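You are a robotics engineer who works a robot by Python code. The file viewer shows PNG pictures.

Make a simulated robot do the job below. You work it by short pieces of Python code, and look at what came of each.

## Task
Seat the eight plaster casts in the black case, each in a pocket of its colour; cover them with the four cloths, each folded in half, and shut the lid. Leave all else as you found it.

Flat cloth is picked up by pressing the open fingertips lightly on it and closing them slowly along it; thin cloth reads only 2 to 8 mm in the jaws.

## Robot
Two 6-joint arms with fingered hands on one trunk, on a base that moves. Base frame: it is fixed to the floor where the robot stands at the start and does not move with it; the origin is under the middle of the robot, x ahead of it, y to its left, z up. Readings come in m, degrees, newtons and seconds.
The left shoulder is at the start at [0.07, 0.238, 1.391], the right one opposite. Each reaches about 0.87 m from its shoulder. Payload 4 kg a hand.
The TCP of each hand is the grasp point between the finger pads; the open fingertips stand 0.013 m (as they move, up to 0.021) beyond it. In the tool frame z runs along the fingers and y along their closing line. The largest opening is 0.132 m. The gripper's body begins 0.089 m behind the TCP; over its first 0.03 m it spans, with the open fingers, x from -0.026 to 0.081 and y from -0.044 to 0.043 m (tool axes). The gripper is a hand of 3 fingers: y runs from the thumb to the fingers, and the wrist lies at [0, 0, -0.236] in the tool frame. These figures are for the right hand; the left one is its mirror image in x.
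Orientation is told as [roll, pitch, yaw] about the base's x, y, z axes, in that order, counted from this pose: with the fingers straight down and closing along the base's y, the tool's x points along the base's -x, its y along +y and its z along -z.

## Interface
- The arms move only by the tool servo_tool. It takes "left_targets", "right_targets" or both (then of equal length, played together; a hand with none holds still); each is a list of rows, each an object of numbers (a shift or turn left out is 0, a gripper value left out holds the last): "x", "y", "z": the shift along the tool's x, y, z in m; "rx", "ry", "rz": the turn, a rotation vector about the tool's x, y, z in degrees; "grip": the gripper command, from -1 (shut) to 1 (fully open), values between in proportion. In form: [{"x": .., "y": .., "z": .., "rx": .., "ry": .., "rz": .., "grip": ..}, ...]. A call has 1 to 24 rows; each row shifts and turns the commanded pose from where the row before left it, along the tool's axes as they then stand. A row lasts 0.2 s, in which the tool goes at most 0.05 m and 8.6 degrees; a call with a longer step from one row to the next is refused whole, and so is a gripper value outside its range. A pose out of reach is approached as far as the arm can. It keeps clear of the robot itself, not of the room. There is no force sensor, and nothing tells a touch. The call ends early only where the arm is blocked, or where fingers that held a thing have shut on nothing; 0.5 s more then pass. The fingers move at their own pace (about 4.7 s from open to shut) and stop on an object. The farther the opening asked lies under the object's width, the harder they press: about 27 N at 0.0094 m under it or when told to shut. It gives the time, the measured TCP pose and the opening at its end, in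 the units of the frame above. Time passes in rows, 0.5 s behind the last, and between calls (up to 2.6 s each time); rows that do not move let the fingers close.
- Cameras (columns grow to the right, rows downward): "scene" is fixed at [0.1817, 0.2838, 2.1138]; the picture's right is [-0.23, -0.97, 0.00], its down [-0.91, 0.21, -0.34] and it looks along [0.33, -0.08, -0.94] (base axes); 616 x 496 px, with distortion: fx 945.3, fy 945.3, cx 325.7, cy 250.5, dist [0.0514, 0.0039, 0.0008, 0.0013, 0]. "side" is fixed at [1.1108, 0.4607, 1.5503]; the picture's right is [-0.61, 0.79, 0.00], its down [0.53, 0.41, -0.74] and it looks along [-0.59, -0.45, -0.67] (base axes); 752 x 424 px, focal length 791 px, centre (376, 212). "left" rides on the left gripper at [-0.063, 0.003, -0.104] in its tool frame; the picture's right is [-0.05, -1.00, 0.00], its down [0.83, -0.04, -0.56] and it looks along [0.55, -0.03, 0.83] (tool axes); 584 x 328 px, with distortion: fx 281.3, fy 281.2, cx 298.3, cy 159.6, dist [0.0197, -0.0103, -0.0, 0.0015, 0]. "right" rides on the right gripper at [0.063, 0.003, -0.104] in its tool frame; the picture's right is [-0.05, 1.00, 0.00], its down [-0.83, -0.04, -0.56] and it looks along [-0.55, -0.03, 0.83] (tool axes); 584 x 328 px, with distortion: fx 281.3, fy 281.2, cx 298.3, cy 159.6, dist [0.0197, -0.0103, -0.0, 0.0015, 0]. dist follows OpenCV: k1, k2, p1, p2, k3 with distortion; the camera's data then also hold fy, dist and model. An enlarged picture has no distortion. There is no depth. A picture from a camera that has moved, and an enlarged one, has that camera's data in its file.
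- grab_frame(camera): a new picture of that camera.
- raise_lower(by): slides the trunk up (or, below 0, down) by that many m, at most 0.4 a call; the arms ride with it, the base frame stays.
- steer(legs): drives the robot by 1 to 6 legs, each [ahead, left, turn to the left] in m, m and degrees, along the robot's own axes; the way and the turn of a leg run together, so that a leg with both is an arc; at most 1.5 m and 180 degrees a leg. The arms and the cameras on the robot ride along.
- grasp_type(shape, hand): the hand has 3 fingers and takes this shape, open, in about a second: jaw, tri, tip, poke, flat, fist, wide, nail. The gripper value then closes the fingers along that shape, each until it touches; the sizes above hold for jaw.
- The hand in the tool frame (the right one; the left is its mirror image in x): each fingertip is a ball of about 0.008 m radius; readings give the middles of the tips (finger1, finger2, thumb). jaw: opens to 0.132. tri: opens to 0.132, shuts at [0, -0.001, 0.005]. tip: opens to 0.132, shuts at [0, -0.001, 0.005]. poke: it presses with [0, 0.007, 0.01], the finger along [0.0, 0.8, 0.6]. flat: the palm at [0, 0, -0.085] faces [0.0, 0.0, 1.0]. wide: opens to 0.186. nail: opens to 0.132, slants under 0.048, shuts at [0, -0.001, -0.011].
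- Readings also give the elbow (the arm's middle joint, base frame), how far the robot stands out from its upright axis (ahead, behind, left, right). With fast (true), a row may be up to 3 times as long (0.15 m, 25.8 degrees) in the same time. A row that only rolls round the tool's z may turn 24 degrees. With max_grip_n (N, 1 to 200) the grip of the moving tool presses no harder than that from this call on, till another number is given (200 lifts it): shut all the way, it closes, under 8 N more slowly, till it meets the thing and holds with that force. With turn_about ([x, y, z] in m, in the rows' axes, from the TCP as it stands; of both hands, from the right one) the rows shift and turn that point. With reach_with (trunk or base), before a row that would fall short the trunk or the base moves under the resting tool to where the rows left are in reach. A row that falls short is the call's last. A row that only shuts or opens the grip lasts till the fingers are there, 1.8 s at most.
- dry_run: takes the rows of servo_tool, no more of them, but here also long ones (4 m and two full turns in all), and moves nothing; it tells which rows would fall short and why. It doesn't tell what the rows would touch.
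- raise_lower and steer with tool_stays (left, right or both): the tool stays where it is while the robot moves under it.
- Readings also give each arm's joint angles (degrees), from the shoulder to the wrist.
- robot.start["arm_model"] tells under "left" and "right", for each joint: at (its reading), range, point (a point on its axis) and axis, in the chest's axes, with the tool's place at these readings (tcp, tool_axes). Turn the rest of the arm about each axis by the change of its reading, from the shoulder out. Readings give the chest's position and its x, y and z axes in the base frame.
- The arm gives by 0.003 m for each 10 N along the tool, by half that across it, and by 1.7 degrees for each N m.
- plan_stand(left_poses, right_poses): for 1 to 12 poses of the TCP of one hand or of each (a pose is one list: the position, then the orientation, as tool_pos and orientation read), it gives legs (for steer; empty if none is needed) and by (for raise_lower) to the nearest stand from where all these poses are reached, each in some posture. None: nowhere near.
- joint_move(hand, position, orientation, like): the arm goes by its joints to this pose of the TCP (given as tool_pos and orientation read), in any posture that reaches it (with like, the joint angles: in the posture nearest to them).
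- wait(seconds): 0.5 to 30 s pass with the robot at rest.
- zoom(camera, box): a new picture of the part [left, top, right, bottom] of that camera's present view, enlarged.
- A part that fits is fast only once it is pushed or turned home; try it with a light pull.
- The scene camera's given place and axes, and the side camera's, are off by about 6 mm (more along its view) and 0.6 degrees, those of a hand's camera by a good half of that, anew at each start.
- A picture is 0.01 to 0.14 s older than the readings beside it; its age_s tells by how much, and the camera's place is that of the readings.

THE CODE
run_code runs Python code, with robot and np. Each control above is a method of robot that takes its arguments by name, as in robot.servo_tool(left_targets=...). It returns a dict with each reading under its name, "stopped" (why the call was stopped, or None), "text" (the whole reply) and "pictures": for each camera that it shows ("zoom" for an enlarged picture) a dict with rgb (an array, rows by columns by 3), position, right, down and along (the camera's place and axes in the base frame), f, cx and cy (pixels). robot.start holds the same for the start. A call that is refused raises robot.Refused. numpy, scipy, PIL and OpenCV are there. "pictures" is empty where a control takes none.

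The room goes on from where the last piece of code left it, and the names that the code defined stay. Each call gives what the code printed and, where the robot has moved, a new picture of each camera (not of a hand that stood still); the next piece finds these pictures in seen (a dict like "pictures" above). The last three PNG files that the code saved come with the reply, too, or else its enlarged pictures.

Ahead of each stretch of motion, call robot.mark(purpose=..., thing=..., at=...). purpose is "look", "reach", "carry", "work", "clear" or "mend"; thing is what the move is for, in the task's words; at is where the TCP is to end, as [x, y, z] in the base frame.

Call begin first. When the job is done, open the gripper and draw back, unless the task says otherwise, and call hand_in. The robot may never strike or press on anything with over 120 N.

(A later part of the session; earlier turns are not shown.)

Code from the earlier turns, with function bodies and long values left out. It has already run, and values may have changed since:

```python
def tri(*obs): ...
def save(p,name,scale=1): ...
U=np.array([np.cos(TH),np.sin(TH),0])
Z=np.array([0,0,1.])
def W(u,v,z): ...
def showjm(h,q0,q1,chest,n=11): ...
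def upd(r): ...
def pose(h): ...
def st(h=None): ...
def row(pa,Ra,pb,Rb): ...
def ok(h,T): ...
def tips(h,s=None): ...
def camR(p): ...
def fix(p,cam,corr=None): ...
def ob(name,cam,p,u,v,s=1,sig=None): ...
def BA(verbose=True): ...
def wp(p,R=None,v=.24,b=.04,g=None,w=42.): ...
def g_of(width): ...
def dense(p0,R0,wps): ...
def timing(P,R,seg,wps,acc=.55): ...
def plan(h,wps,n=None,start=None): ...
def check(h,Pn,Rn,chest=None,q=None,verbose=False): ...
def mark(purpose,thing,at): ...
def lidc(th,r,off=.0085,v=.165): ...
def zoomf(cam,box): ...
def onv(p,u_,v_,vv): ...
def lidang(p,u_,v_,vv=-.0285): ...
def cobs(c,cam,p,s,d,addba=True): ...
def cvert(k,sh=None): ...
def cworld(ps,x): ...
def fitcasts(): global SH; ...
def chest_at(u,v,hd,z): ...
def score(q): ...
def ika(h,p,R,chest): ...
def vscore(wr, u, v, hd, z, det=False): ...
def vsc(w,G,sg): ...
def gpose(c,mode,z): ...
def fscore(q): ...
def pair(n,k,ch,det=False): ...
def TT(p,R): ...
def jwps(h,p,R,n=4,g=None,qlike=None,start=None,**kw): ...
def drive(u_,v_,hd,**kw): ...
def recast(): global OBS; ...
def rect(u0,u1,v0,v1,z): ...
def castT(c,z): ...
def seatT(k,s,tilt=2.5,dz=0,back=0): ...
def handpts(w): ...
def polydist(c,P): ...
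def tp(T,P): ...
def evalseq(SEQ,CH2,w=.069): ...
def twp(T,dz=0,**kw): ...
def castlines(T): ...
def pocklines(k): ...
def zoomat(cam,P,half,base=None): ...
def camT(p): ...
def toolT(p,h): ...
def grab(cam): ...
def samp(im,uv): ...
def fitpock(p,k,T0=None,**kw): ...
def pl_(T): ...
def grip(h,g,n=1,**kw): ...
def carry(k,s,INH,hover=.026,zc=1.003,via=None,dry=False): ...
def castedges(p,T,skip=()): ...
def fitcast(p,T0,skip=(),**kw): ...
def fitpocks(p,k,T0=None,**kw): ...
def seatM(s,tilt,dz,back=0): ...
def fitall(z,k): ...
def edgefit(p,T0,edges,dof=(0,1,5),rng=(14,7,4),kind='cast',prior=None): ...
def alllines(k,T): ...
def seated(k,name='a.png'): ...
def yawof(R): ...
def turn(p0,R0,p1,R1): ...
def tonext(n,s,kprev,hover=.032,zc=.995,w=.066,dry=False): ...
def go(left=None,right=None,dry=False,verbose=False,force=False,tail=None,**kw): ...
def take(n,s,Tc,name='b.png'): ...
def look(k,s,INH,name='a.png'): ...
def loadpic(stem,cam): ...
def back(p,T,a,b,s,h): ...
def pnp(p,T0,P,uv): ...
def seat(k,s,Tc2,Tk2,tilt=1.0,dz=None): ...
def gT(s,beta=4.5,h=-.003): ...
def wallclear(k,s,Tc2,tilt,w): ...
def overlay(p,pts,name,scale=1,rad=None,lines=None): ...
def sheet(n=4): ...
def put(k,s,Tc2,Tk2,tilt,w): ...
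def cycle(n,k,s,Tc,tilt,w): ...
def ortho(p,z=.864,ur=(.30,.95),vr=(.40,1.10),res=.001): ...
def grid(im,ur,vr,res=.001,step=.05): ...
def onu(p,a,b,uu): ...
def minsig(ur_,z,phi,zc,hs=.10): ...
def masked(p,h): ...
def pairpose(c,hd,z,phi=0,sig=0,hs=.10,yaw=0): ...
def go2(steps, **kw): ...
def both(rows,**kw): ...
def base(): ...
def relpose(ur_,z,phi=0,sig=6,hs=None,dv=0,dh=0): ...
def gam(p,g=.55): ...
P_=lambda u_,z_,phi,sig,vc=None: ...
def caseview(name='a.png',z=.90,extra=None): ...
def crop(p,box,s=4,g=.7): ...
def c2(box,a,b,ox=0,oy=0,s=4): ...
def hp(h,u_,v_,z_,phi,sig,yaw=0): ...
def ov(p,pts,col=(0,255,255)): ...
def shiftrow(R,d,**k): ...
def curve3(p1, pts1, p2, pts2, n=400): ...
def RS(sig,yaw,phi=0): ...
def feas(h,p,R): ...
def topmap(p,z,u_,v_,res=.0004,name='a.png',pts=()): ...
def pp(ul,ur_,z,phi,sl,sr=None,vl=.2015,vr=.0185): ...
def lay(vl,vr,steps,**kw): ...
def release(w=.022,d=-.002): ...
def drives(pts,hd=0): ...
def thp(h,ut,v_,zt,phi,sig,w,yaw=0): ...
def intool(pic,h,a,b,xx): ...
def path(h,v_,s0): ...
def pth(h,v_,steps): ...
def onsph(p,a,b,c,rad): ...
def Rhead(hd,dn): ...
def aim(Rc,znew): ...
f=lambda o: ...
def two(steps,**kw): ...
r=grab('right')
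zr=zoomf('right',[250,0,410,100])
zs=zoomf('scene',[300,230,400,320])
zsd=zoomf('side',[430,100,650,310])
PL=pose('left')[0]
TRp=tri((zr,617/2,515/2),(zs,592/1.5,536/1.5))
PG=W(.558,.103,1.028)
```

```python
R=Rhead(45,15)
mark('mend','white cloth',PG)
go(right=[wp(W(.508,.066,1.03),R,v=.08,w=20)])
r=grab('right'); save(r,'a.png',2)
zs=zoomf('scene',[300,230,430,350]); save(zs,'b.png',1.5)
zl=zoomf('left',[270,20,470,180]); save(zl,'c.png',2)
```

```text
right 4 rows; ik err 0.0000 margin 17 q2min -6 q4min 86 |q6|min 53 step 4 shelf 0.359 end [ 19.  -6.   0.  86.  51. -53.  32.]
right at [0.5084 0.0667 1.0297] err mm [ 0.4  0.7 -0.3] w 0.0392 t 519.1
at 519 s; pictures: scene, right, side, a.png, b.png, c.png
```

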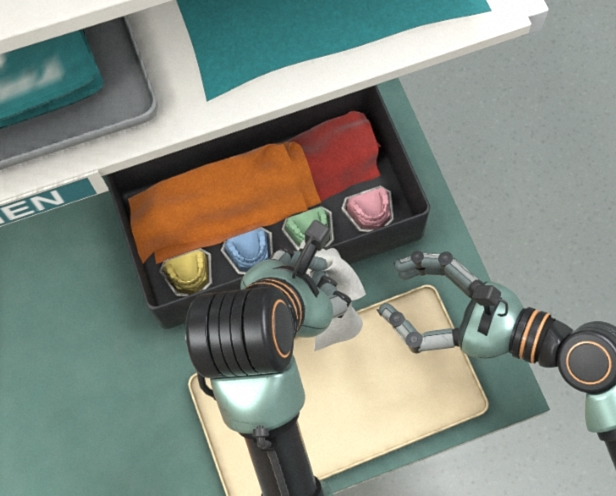

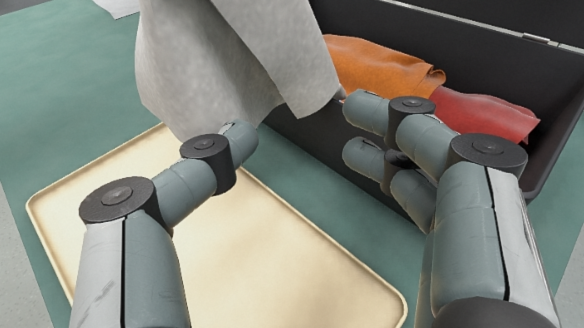

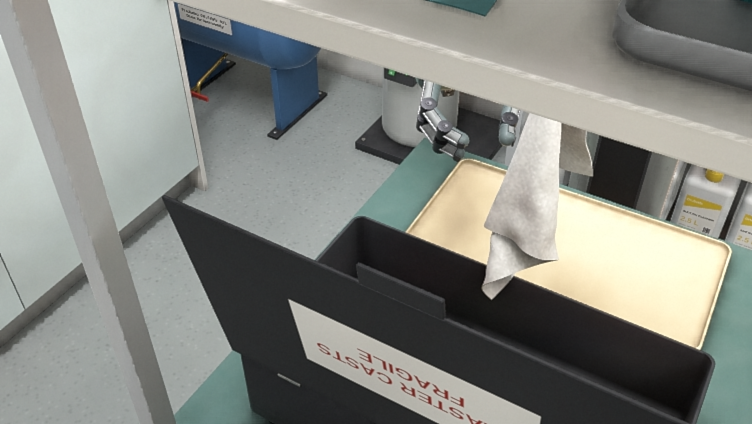

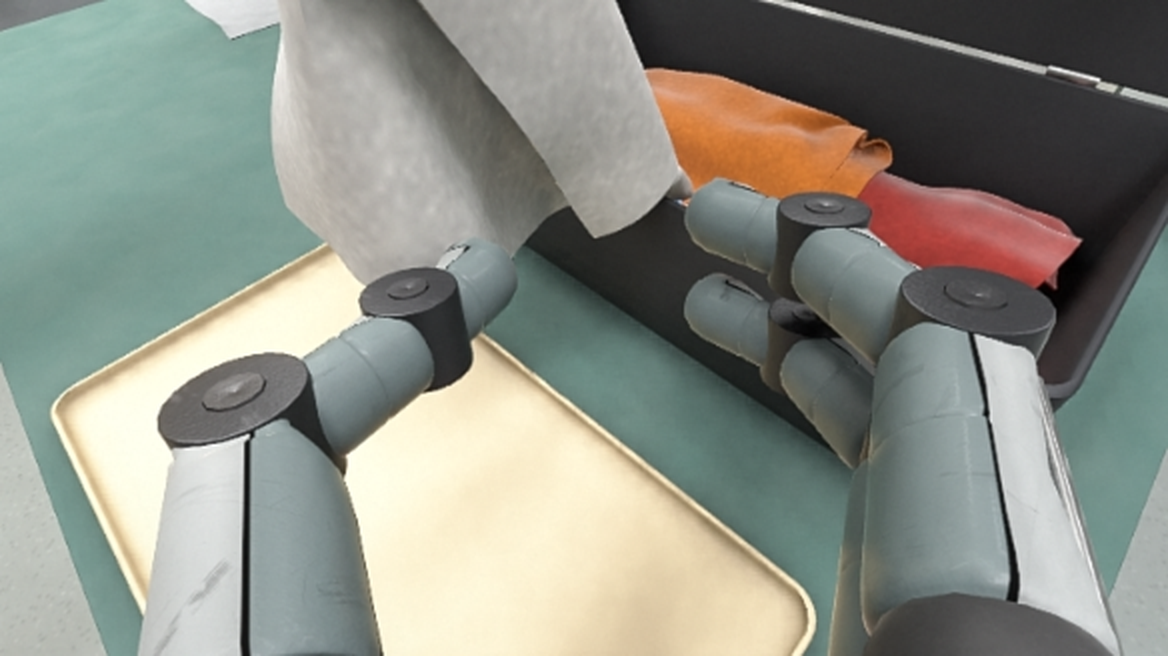

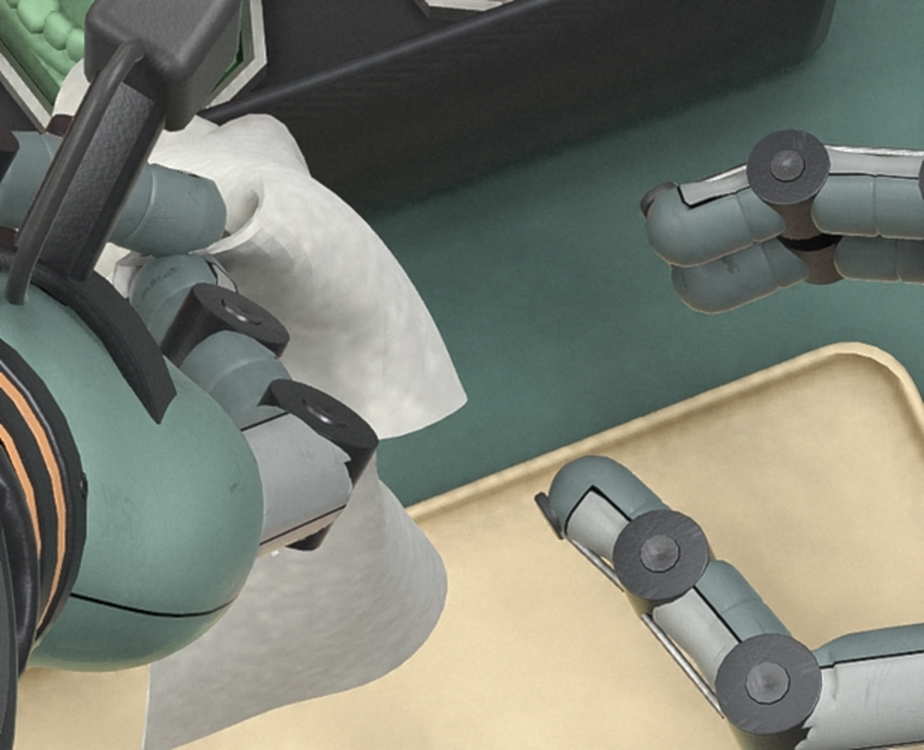

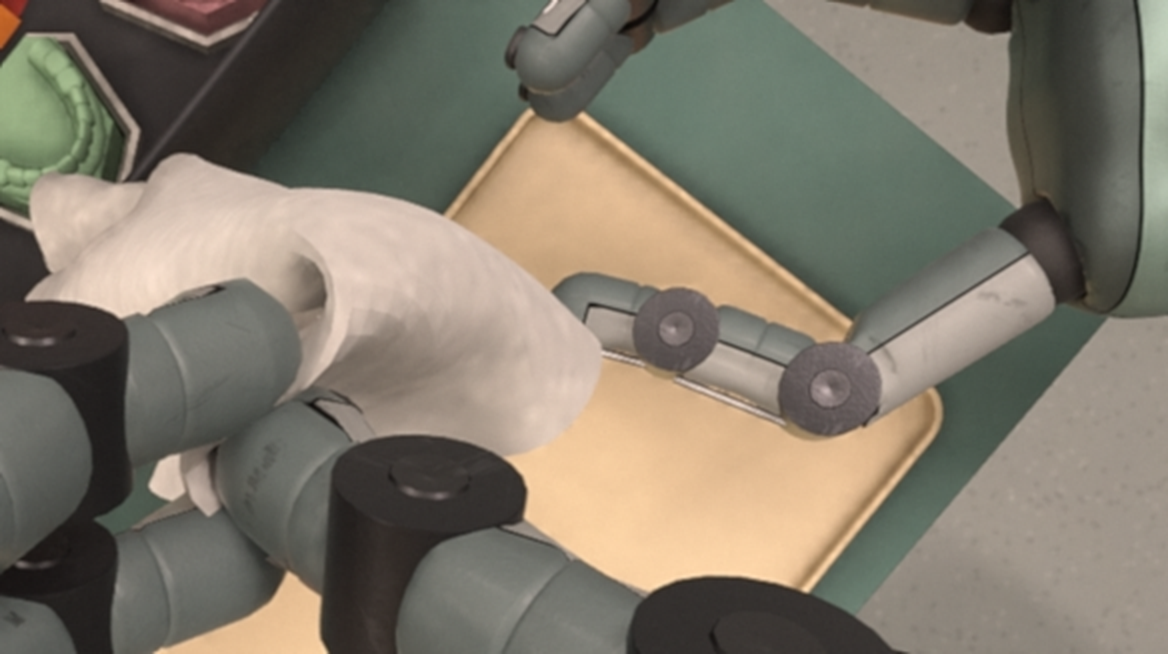

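```python
TRp=tri((zr,617/2,515/2),(r,597/2,237/2)); print('TR',f(TRp),np.linalg.norm(TRp[0]-PL))
print('fold',f(tri((zr,884/2,325/2),(r,680/2,168/2))))
print('hem',curve3(zr,np.array([(570,422),(535,330),(500,240),(440,125),(365,0)])/2,r,np.array([(597,237),(570,205),(540,155),(500,100),(460,52),(418,0)])/2))
print('inner',f(tri((zr,480/2,465/2),(r,535/2,228/2))))
```

```text
TR (array([0.563, 0.127, 0.971]), [0.0008, 0.0008]) 0.21281514940591703
fold (array([0.561, 0.086, 1.022]), [0.0, 0.0])
hem [[0.5525 0.1267 0.9918 0.0001]
 [0.5428 0.1229 1.0112 0.    ]
 [0.5342 0.1191 1.0277 0.    ]
 [0.5295 0.1231 1.0406 0.    ]
 [0.5238 0.1274 1.0535 0.    ]]
inner (array([0.524, 0.11 , 1.009]), [0.0004, 0.0004])
at 519 s; pictures: none, as the robot has not moved
```

```python
R=Rhead(48,15); PG=W(.573,.114,1.012)
print([feas('right',PG+d*R[:,2],R) for d in (-.045,0)])
mark('mend','white cloth',PG)
go(right=[wp(PG-.045*R[:,2]-.002*R[:,1],R,v=.06,g=g_of(.056),b=.01),wp(PG,R,v=.05,g=g_of(.056))])
r=grab('right'); save(r,'a.png',2)
zs=zoomf('scene',[300,210,430,330]); save(zs,'b.png',1.5)
```

```text
[(True, array([ 27.,  -6.,   0.,  72.,  56., -52.,  26.])), (True, array([ 34.,  -9.,   0.,  59.,  58., -46.,  19.]))]
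right 8 rows; ik err 0.0000 margin 14 q2min -9 q4min 59 |q6|min 46 step 4 shelf 0.334 end [ 34.  -9.   0.  59.  58. -46.  19.]
right at [0.5729 0.1139 1.0114] err mm [-0.1 -0.1 -0.6] w 0.0562 t 521.3
at 521 s; pictures: scene, right, side, a.png, b.png
```

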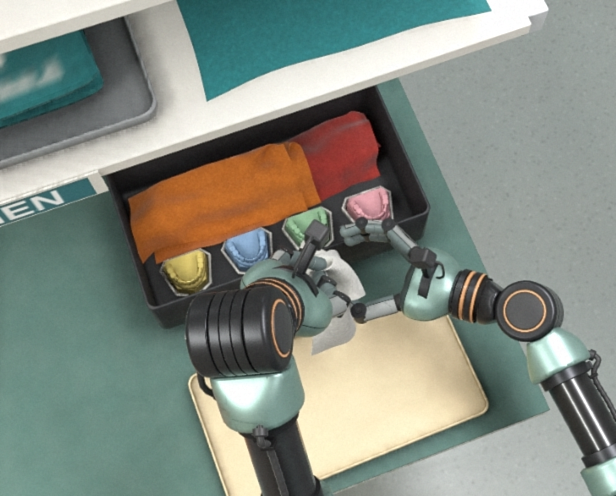

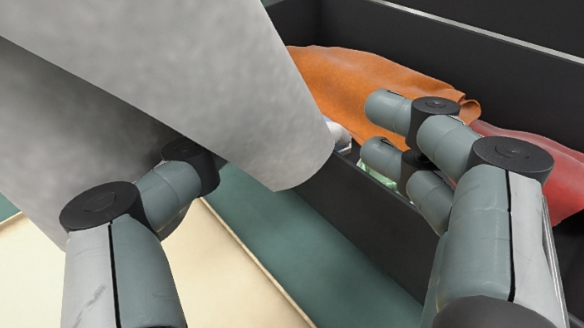

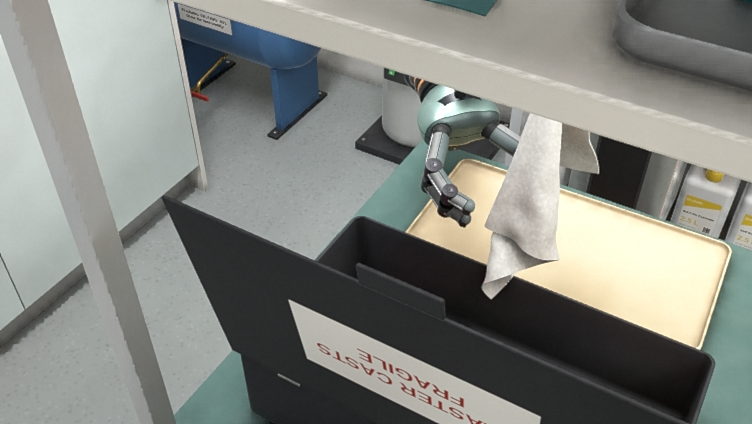

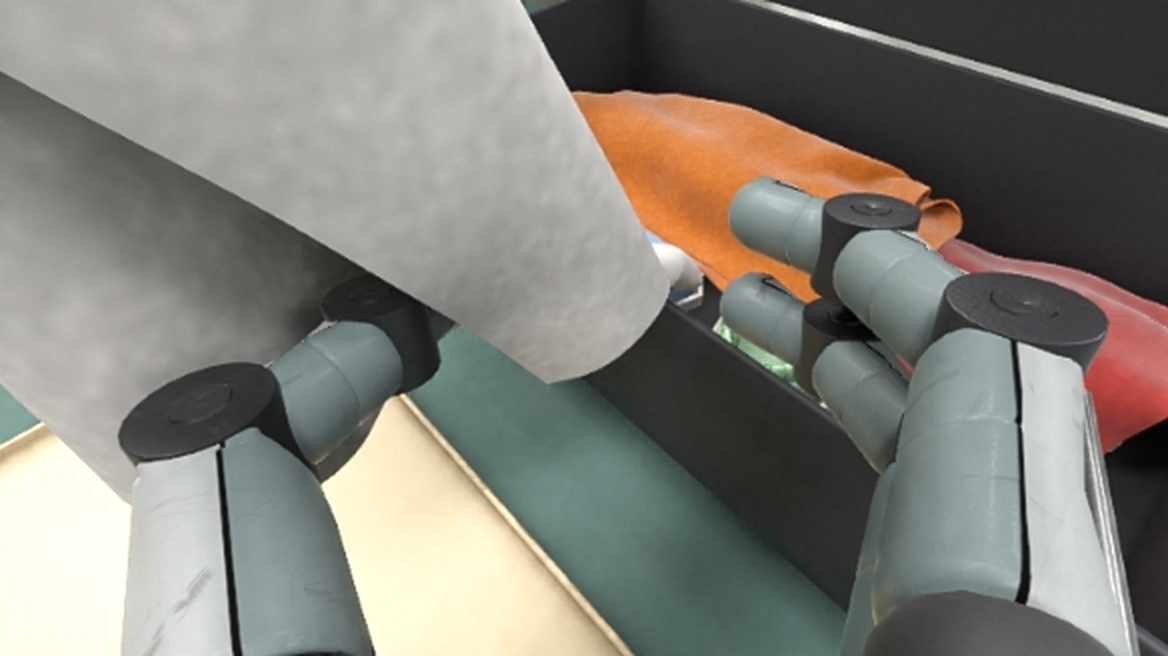

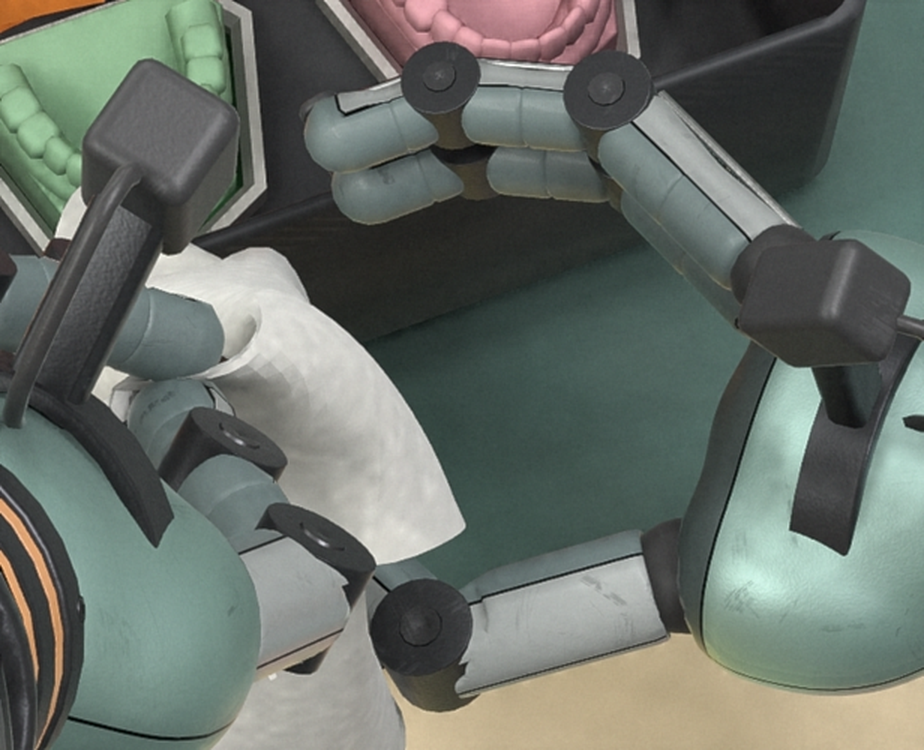

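```python
pR,RR=pose('right')
TRp=tri((zr,617/2,515/2),(r,548/2,383/2)); print('TR',f(TRp),np.linalg.norm(TRp[0]-PL),np.round(RR.T@(TRp[0]-pR),3))
C=curve3(zr,np.array([(617,515),(700,497),(770,462),(830,410),(868,365),(884,325)])/2,r,np.array([(548,383),(590,372),(625,350),(652,322),(669,290),(660,262)])/2)
print(C); print([np.round(RR.T@(W(*c[:3])-pR),3).tolist() for c in C])
```

```text
TR (array([0.558, 0.122, 0.977]), [0.0006, 0.0006]) 0.2070721212931149 [-0.034 -0.016  0.005]
[[0.5577 0.1216 0.977  0.0006]
 [0.5652 0.1144 0.9807 0.    ]
 [0.5742 0.111  0.9837 0.    ]
 [0.5824 0.1091 0.9888 0.    ]
 [0.5951 0.114  0.9874 0.    ]
 [0.5874 0.1068 1.0002 0.    ]]
[[-0.034, -0.016, 0.005], [-0.031, -0.006, 0.003], [-0.027, 0.003, 0.006], [-0.021, 0.01, 0.009], [-0.019, 0.016, 0.021], [-0.01, 0.016, 0.007]]
at 521 s; pictures: none, as the robot has not moved
```

```python
res=robot.servo_tool(right_targets=[dict(x=.008,z=.004)]+[dict(grip=-1.)]*2); upd(res); print(res['stopped']); st()
zr=zoomf('right',[190,40,410,230]); save(zr,'a.png',2)
```

```text
None
left T [0.5121 0.165  1.1749] ori [3.9, -32.2, -47.9] w 0.0 q [55.3, -11.3, 0.0, 79.2, 14.5, -108.6, 51.7]
right T [0.5768 0.118  1.0183] ori [-0.1, 74.9, -124.9] w 0.0 q [34.4, -9.6, 0.0, 59.9, 56.7, -47.1, 21.1]
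t 524.8 base [-0.1786, 0.0779, 7.2] chest [-0.1747, 0.0808, 1.3303]
at 525 s; pictures: scene, right, side, a.png
```

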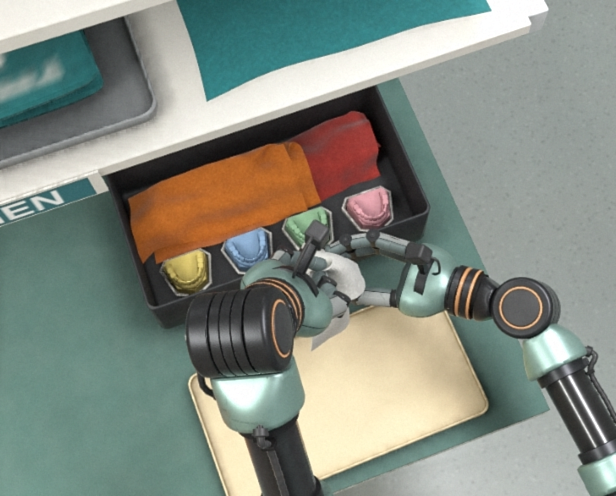

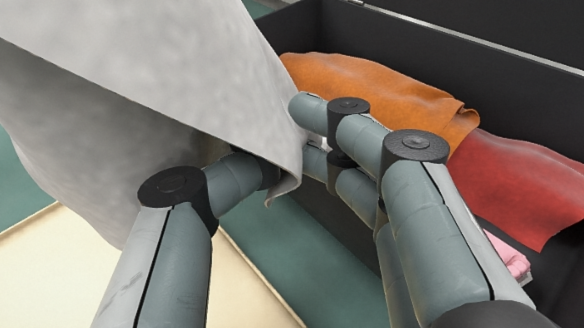

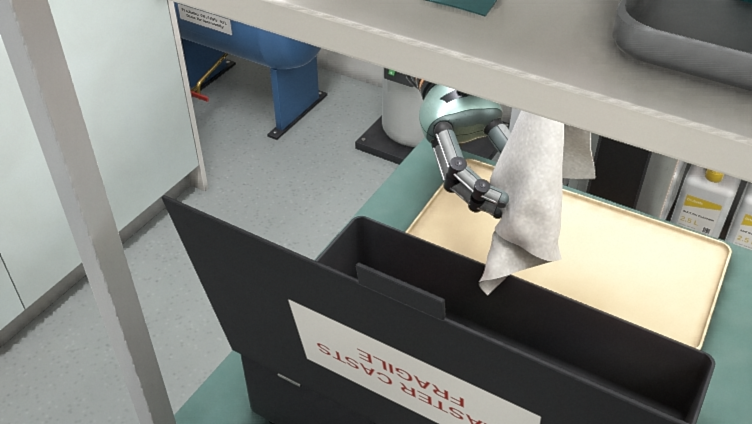

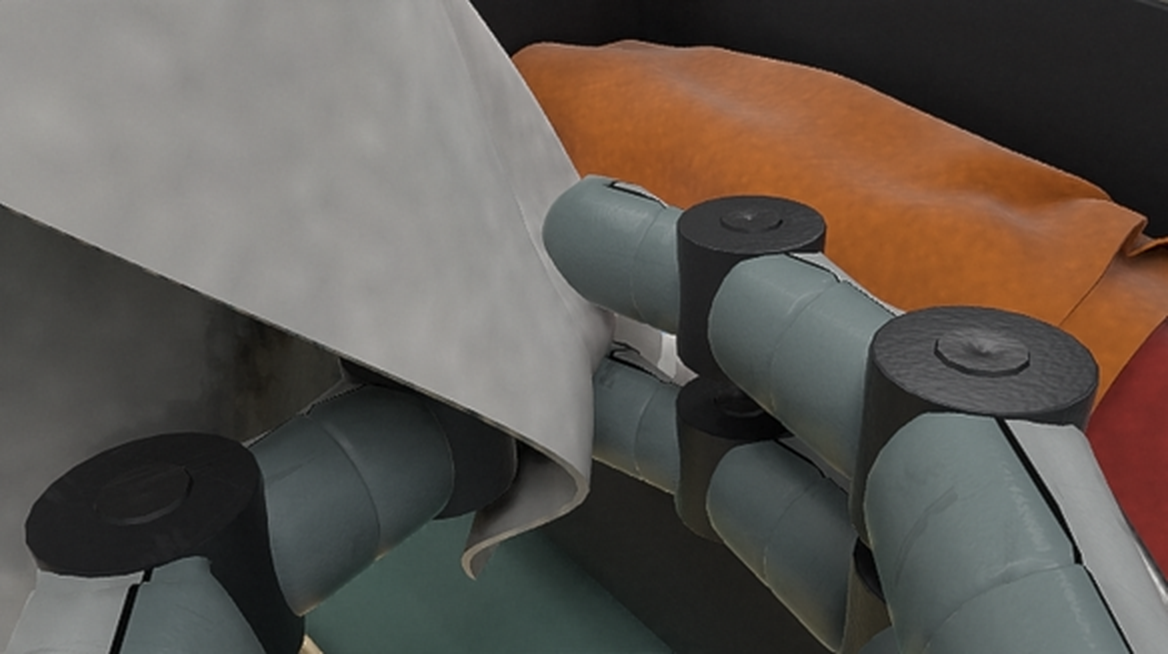

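```python
mark('mend','white cloth',W(.565,.045,1.11))
go(left=[wp(*hp('left',.535,.195,1.155,24,10,15),v=.08,w=30,b=.03),wp(*hp('left',.56,.22,1.11,19,5),v=.08,w=30)],
   right=[wp(W(.555,.075,1.06),Rhead(72,42),v=.08,w=30,b=.03),wp(*hp('right',.56,.047,1.11,19,10),v=.08,w=30)])
st()
zs=zoomf('scene',[240,180,460,360]); save(zs,'a.png',1.5)
zsd=zoomf('side',[380,90,690,320]); save(zsd,'b.png',1.5)
```

```text
left 15 rows; ik err 0.0000 margin 7 q2min -13 q4min 56 |q6|min 99 step 4 shelf 0.119 end [ 62. -11.   0.  56.  -3. -99.   7.]
right 15 rows; ik err 0.0000 margin 8 q2min -15 q4min 48 |q6|min 50 step 6 shelf 0.117 end [ 64. -15.   0.  51.  -1. -95.  11.]
left at [0.5598 0.2202 1.1096] err mm [-0.2  0.2 -0.4] w 0.0 t 528.4
right at [0.5601 0.0469 1.1104] err mm [ 0.1 -0.1  0.4] w 0.0 t 528.4
left T [0.5598 0.2202 1.1096] ori [19.2, -4.8, -84.4] w 0.0 q [60.9, -11.1, 0.0, 58.7, -3.3, -100.1, 6.8]
right T [0.5601 0.0469 1.1104] ori [19.2, 9.6, -79.8] w 0.0 q [62.7, -15.5, 0.0, 53.8, -1.3, -96.5, 10.7]
t 528.4 base [-0.1786, 0.0778, 7.2] chest [-0.1742, 0.0808, 1.3303]
at 529 s; pictures: scene, right, left, side, a.png, b.png
```

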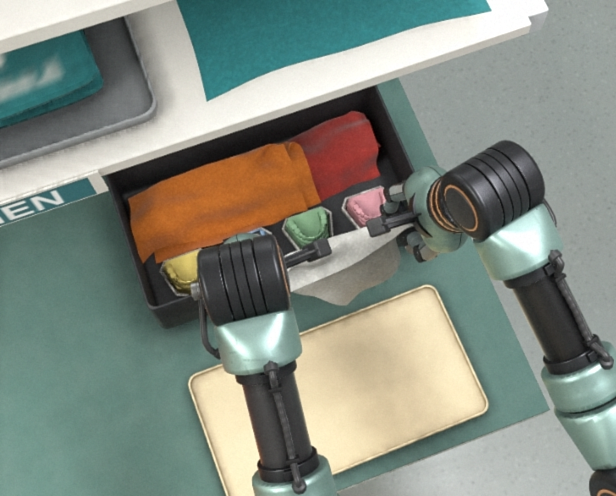

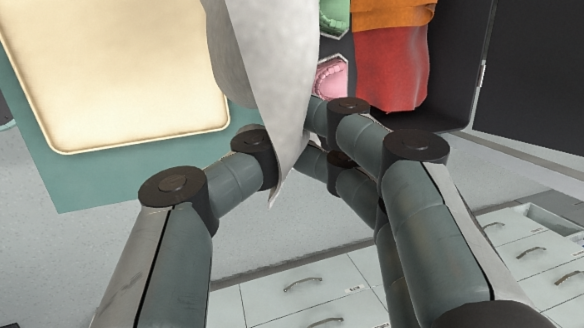

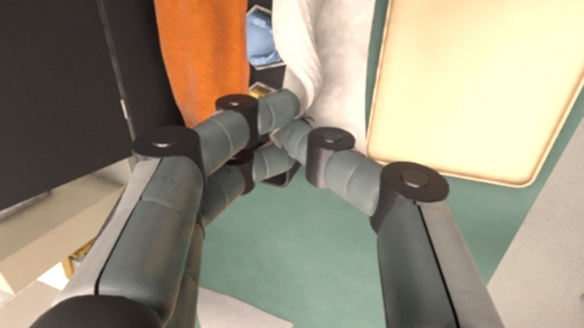

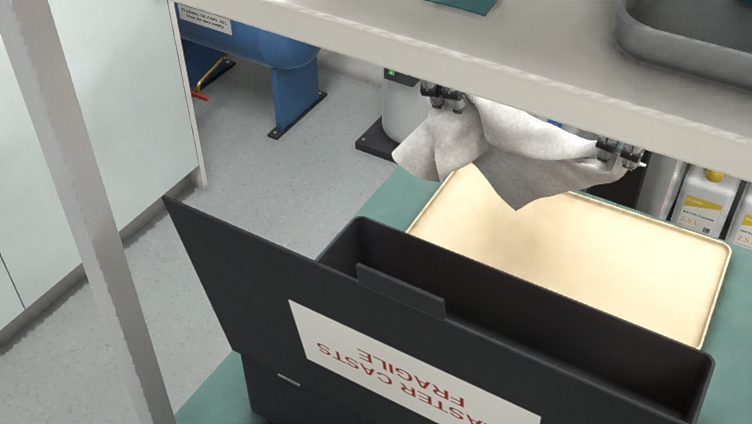

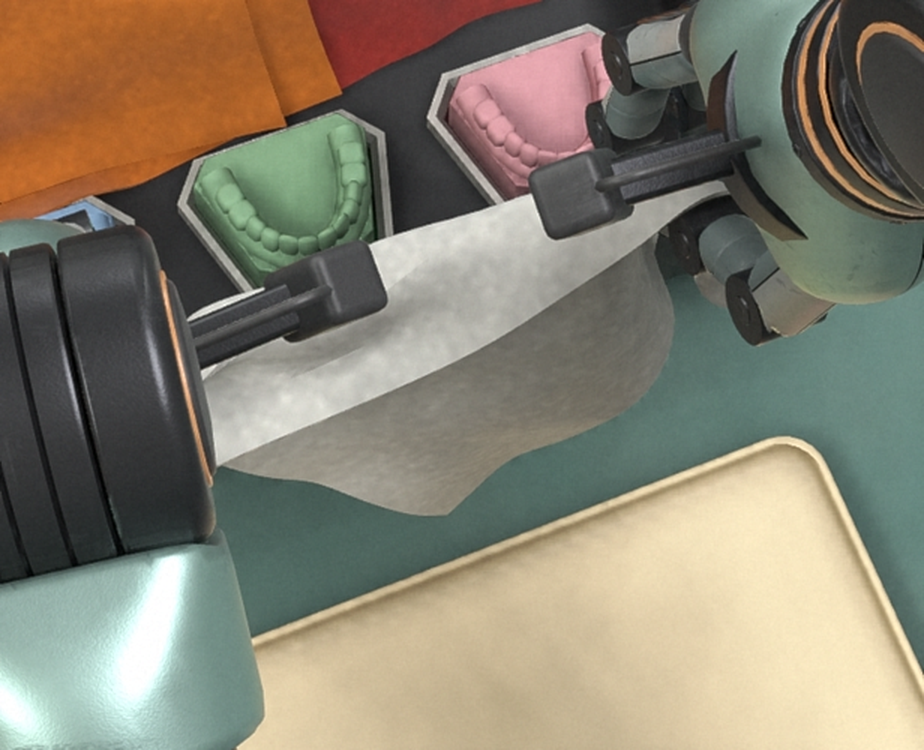

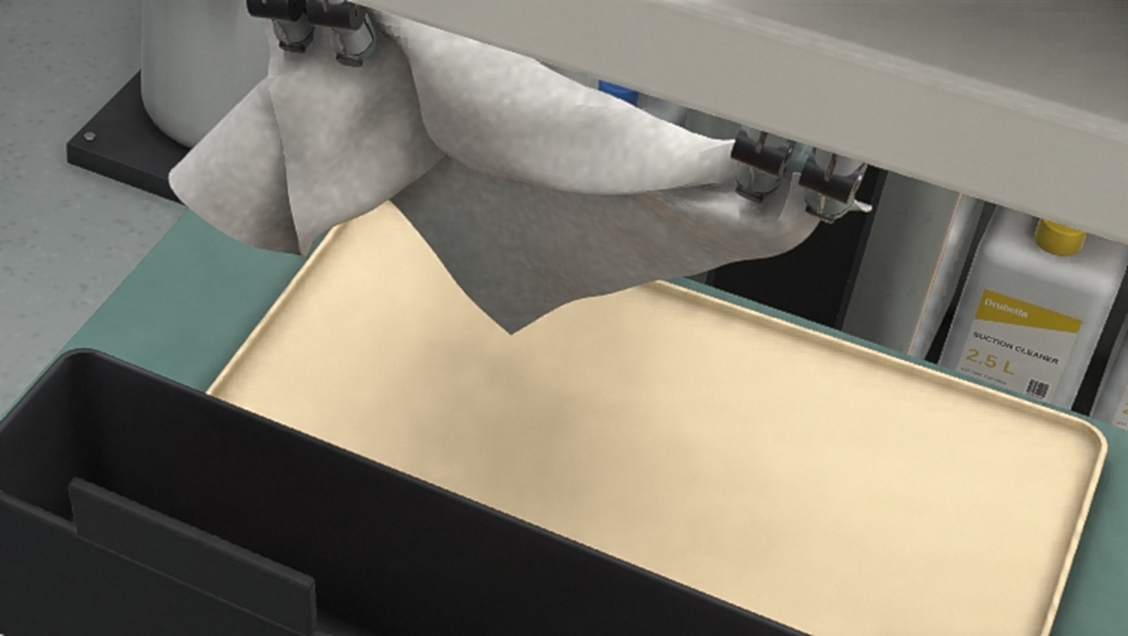

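```python
zr=zoomf('right',[180,20,380,220]); save(zr,'a.png',2)
zs=zoomf('scene',[370,190,440,270]); save(zs,'b.png',1.5)
zsd=zoomf('side',[385,80,525,200]); save(zsd,'c.png',1.5)
```

```text
at 529 s; pictures: a.png, b.png, c.png
```

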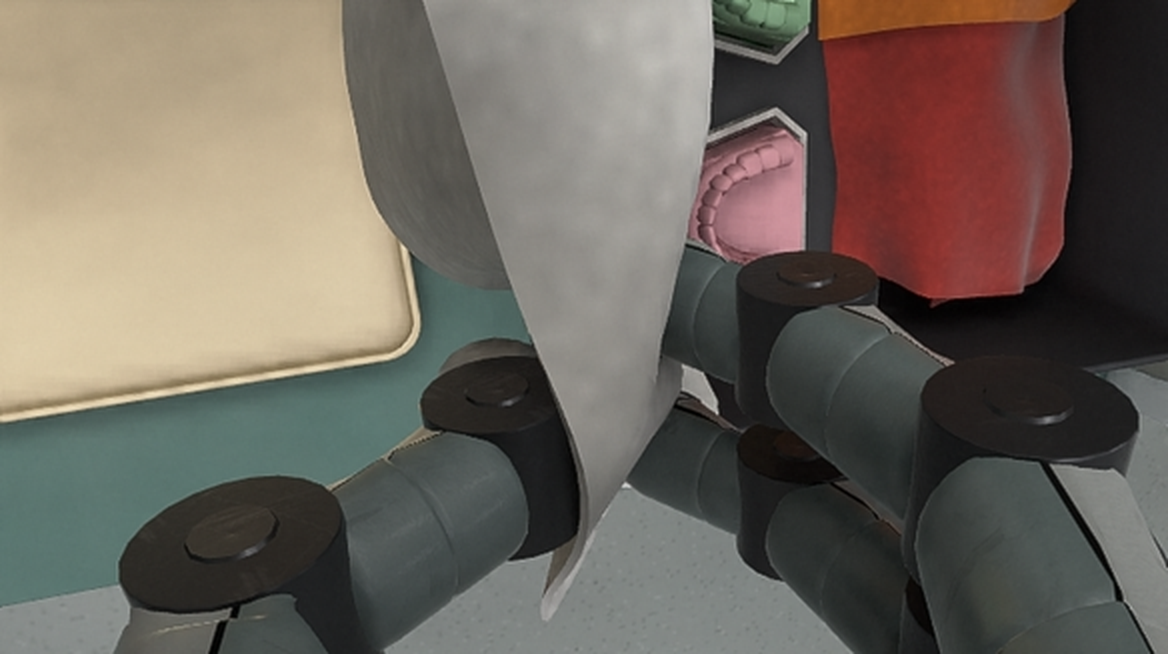

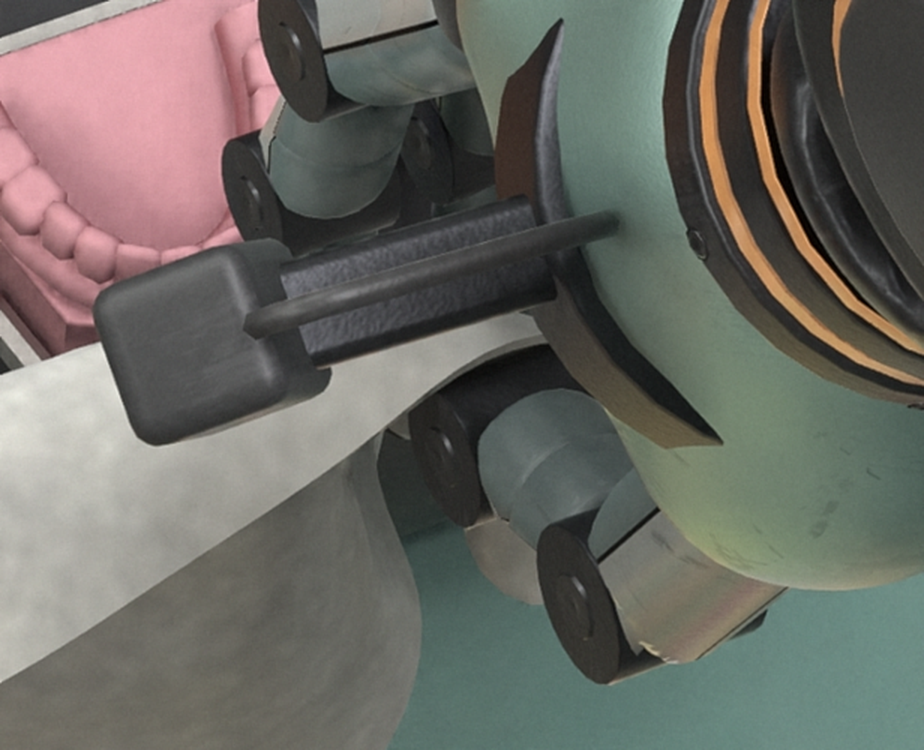

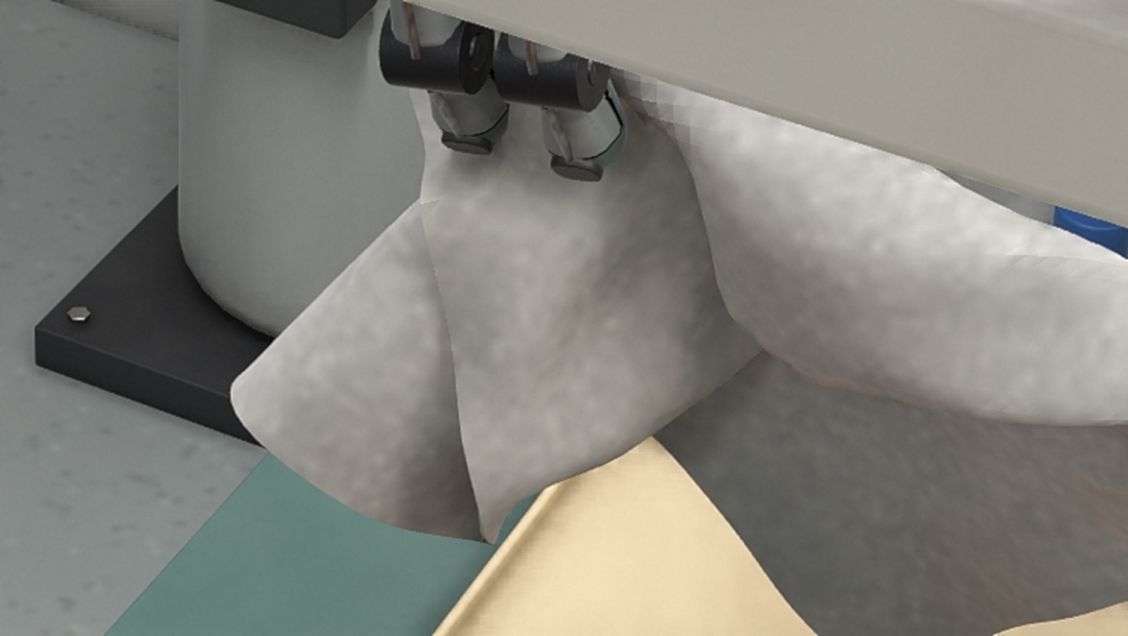

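```python
mark('mend','white cloth',W(.46,.047,.888))
go(left=[wp(*hp('left',.565,.22,1.01,17,4),v=.12,b=.03),wp(*hp('left',.50,.22,.935,13,4),v=.12,b=.03),wp(*hp('left',.455,.22,.91,10,4),v=.08)],
   right=[wp(*hp('right',.565,.047,1.005,17,8),v=.12,b=.03),wp(*hp('right',.505,.047,.92,13,9),v=.12,b=.03),wp(*hp('right',.455,.047,.888,10,11),v=.08)])
st()
zr=zoomf('right',[150,0,450,220]); save(zr,'a.png',2)
zs=zoomf('scene',[260,230,460,390]); save(zs,'b.png',1.5)
zsd=zoomf('side',[400,140,660,300]); save(zsd,'c.png',1.5)
```

```text
left 13 rows; ik err 0.0000 margin 10 q2min -13 q4min 49 |q6|min 88 step 4 shelf 0.121 end [ 34. -13.   0.  71.  -8. -95.   5.]
right 13 rows; ik err 0.0000 margin 6 q2min -17 q4min 41 |q6|min 83 step 4 shelf 0.121 end [ 35. -17.   0.  64.  -4. -88.   7.]
right hand would fall short: row 11, 12, 13 (row 11: the arm would meet the robot's body; short by 0.007 m and 0.0 degrees; the last pose is in reach with the trunk moved by 0.1 m; with reach_with the robot looks for a place from which the rows are in reach)
left fingertips at the last pose, as now bent (base frame): [[0.431, 0.264, 0.907], [0.429, 0.288, 0.908], [0.422, 0.275, 0.907]]
right fingertips at the last pose, as now bent (base frame): [[0.448, 0.116, 0.883], [0.45, 0.092, 0.881], [0.439, 0.103, 0.882]]
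Traceback (most recent call last):
  File "code268", line 3, in <module>
    go(left=[wp(*hp('left',.565,.22,1.01,17,4),v=.12,b=.03),wp(*hp('left',.50,.22,.935,13,4),v=.12,b=.03),wp(*hp('left',.455,.22,.91,10,4),v=.08)],
    ~~^^^^^^^^^^^^^^^^^^^^^^^^^^^^^^^^^^^^^^^^^^^^^^^^^^^^^^^^^^^^^^^^^^^^^^^^^^^^^^^^^^^^^^^^^^^^^^^^^^^^^^^^^^^^^^^^^^^^^^^^^^^^^^^^^^^^^^^^^^^^^
  File "code54", line 11, in go
    if 'fall short' in tx: print(tx);raise RuntimeError('dry run')
                                     ^^^^^^^^^^^^^^^^^^^^^^^^^^^^^
RuntimeError: dry run
at 529 s; pictures: scene, side
```

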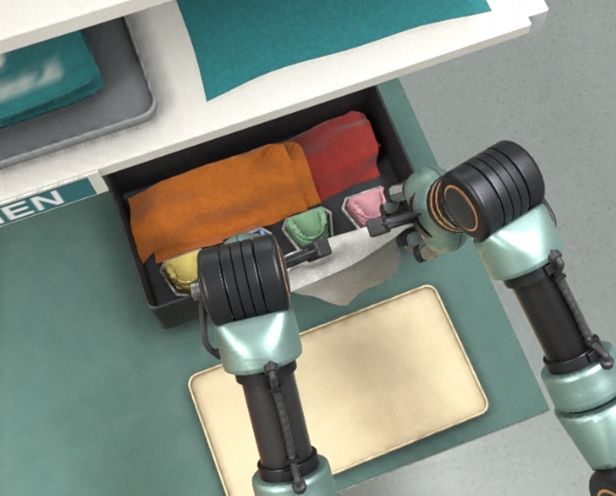

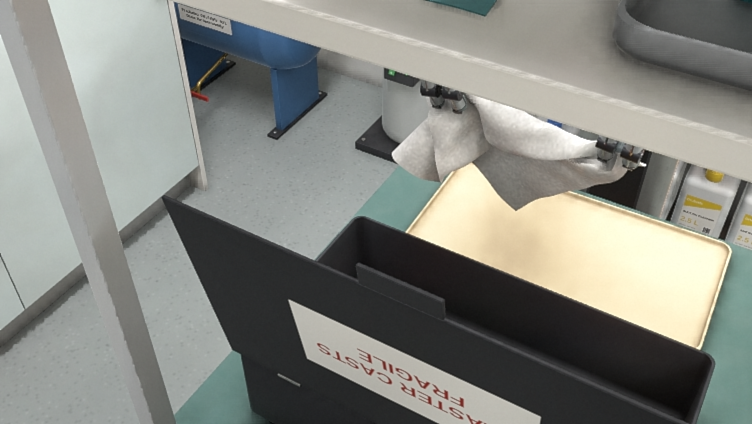

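```python
go(left=[wp(*hp('left',.57,.22,1.01,17,4),v=.12,b=.03),wp(*hp('left',.515,.22,.935,13,5),v=.12,b=.03),wp(*hp('left',.468,.22,.91,10,5),v=.08)],
   right=[wp(*hp('right',.57,.047,1.005,17,10),v=.12,b=.03),wp(*hp('right',.518,.047,.922,13,13),v=.12,b=.03),wp(*hp('right',.468,.047,.89,10,15),v=.08)])
st()
zr=zoomf('right',[150,0,450,220]); save(zr,'a.png',2)
zs=zoomf('scene',[260,230,460,390]); save(zs,'b.png',1.5)
zsd=zoomf('side',[400,140,660,300]); save(zsd,'c.png',1.5)
```

```text
left 13 rows; ik err 0.0000 margin 11 q2min -12 q4min 46 |q6|min 87 step 3 shelf 0.120 end [ 37. -12.   0.  66.  -5. -93.   5.]
right 13 rows; ik err 0.0000 margin 8 q2min -15 q4min 39 |q6|min 81 step 4 shelf 0.120 end [ 37. -14.   0.  60.   2. -86.   6.]
left at [0.4665 0.2205 0.911 ] err mm [-1.5  0.5  1. ] w 0.0 t 531.8
right at [0.4679 0.0459 0.8903] err mm [-0.1 -1.1  0.3] w 0.0 t 531.8
left T [0.4665 0.2205 0.911 ] ori [9.9, -4.9, -83.6] w 0.0 q [36.1, -12.2, 0.0, 67.8, -6.0, -93.9, 5.1]
right T [0.4679 0.0459 0.8903] ori [10.6, 14.6, -79.9] w 0.0 q [36.4, -14.1, 0.0, 61.6, 2.2, -86.8, 5.8]
t 531.8 base [-0.1786, 0.0778, 7.2] chest [-0.1754, 0.0807, 1.3303]
at 532 s; pictures: scene, right, left, side, a.png, b.png, c.png
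```

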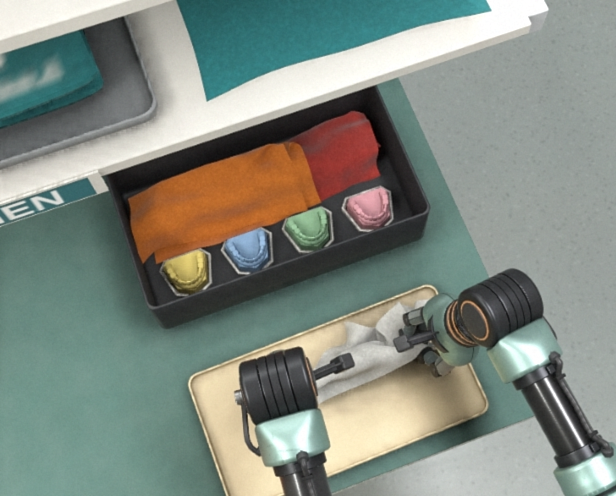

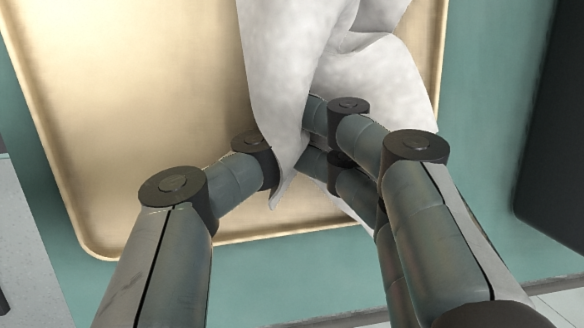

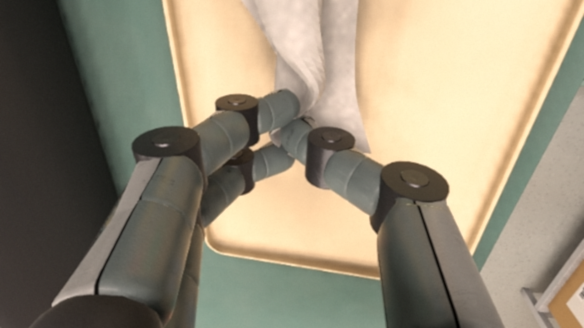

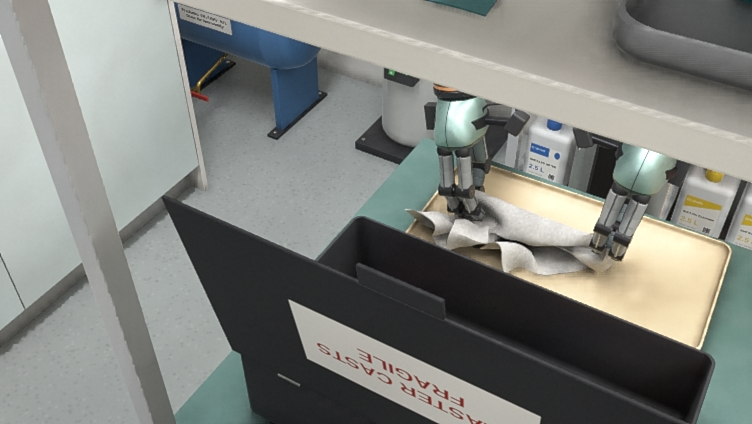

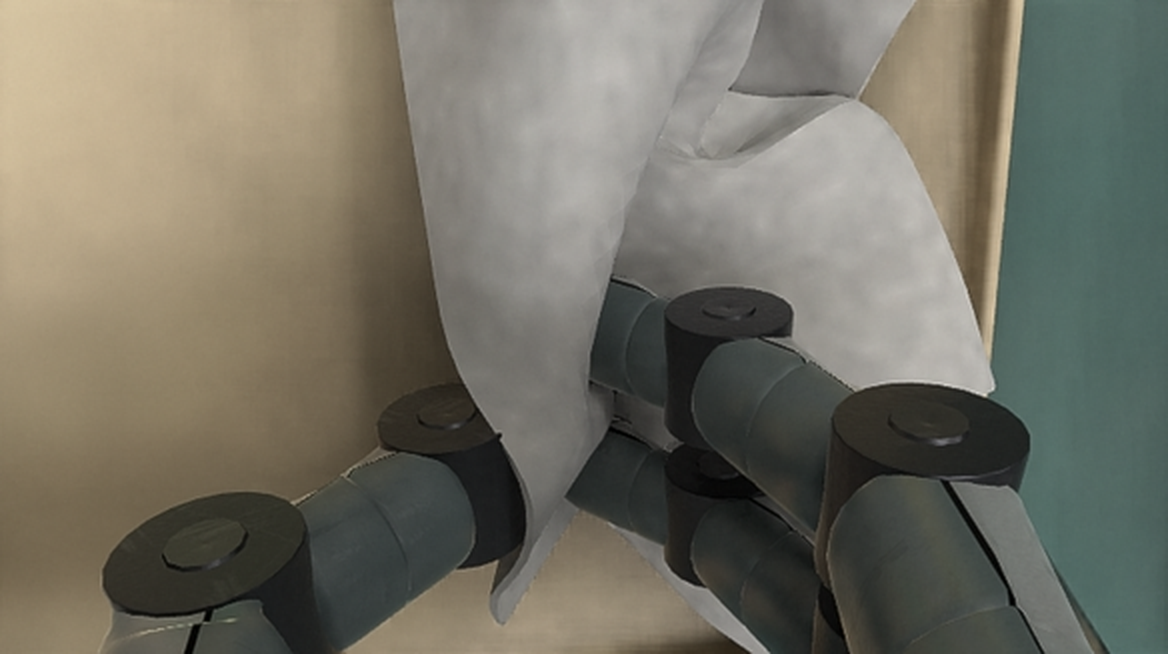

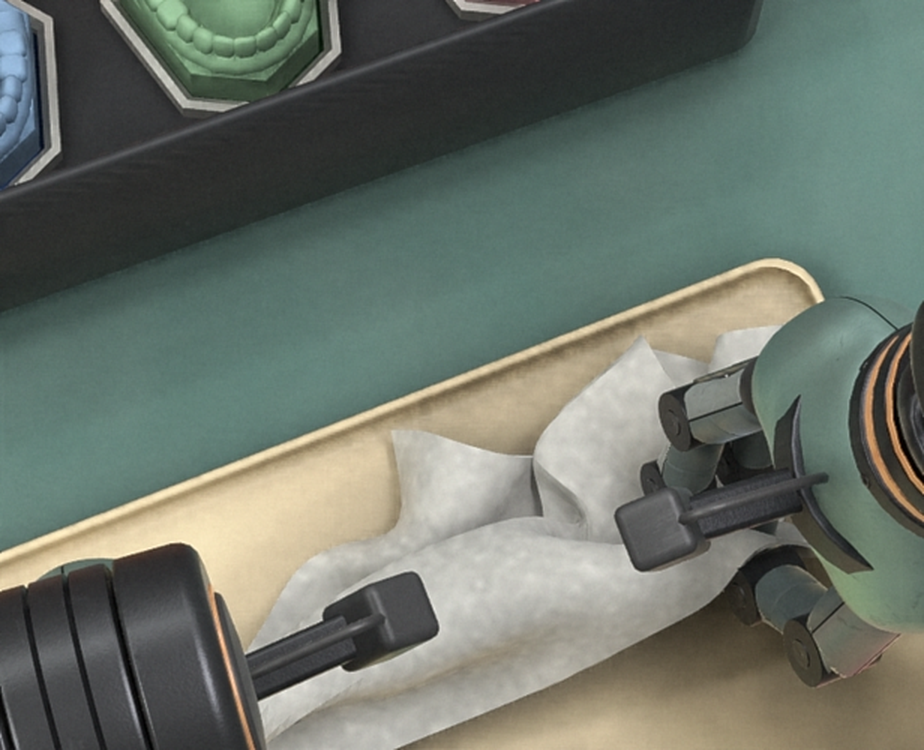

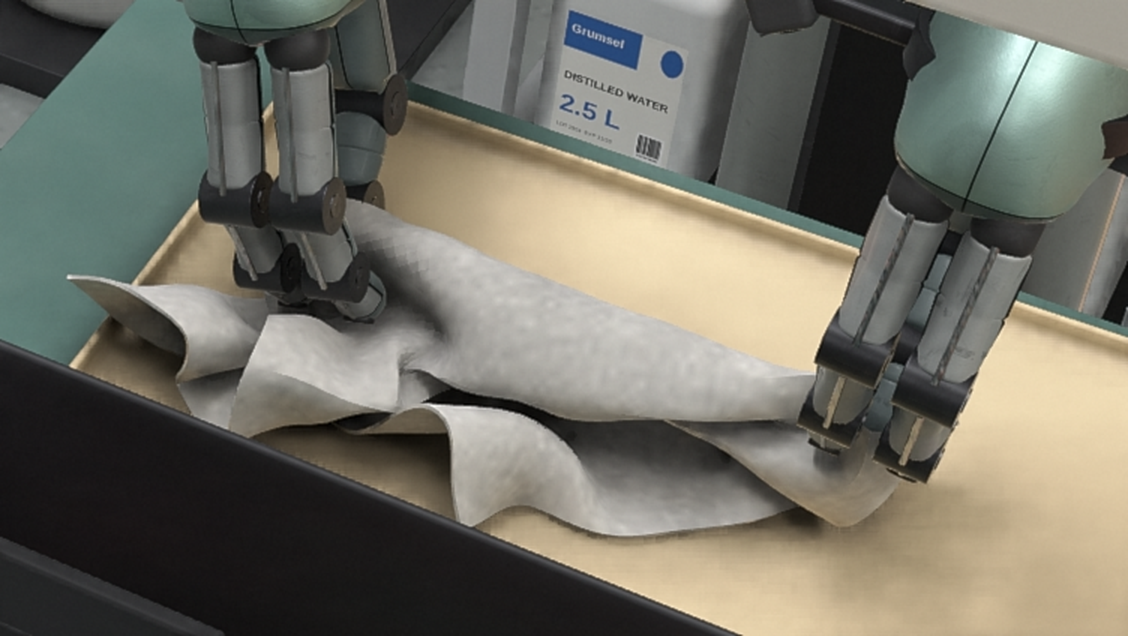

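```python
pR,RR=pose('right')
res=robot.servo_tool(right_targets=[dict(grip=g_of(.018)),shiftrow(RR,.004*Z-.002*U),shiftrow(RR,.004*Z-.002*U)]); upd(res); st()
zr=zoomf('right',[150,0,450,220]); save(zr,'a.png',2)
zsd=zoomf('side',[420,170,520,250]); save(zsd,'c.png',1.5)
```

```text
left T [0.4668 0.22   0.9106] ori [9.9, -4.9, -83.5] w 0.0 q [36.2, -12.2, 0.0, 67.7, -6.1, -93.9, 5.1]
right T [0.4639 0.0461 0.8971] ori [10.5, 14.6, -80.0] w 0.0178 q [35.7, -14.5, 0.0, 64.1, 1.7, -88.6, 5.9]
t 533.7 base [-0.1786, 0.0779, 7.2] chest [-0.1752, 0.0808, 1.3303]
at 534 s; pictures: scene, right, side, a.png, c.png
```

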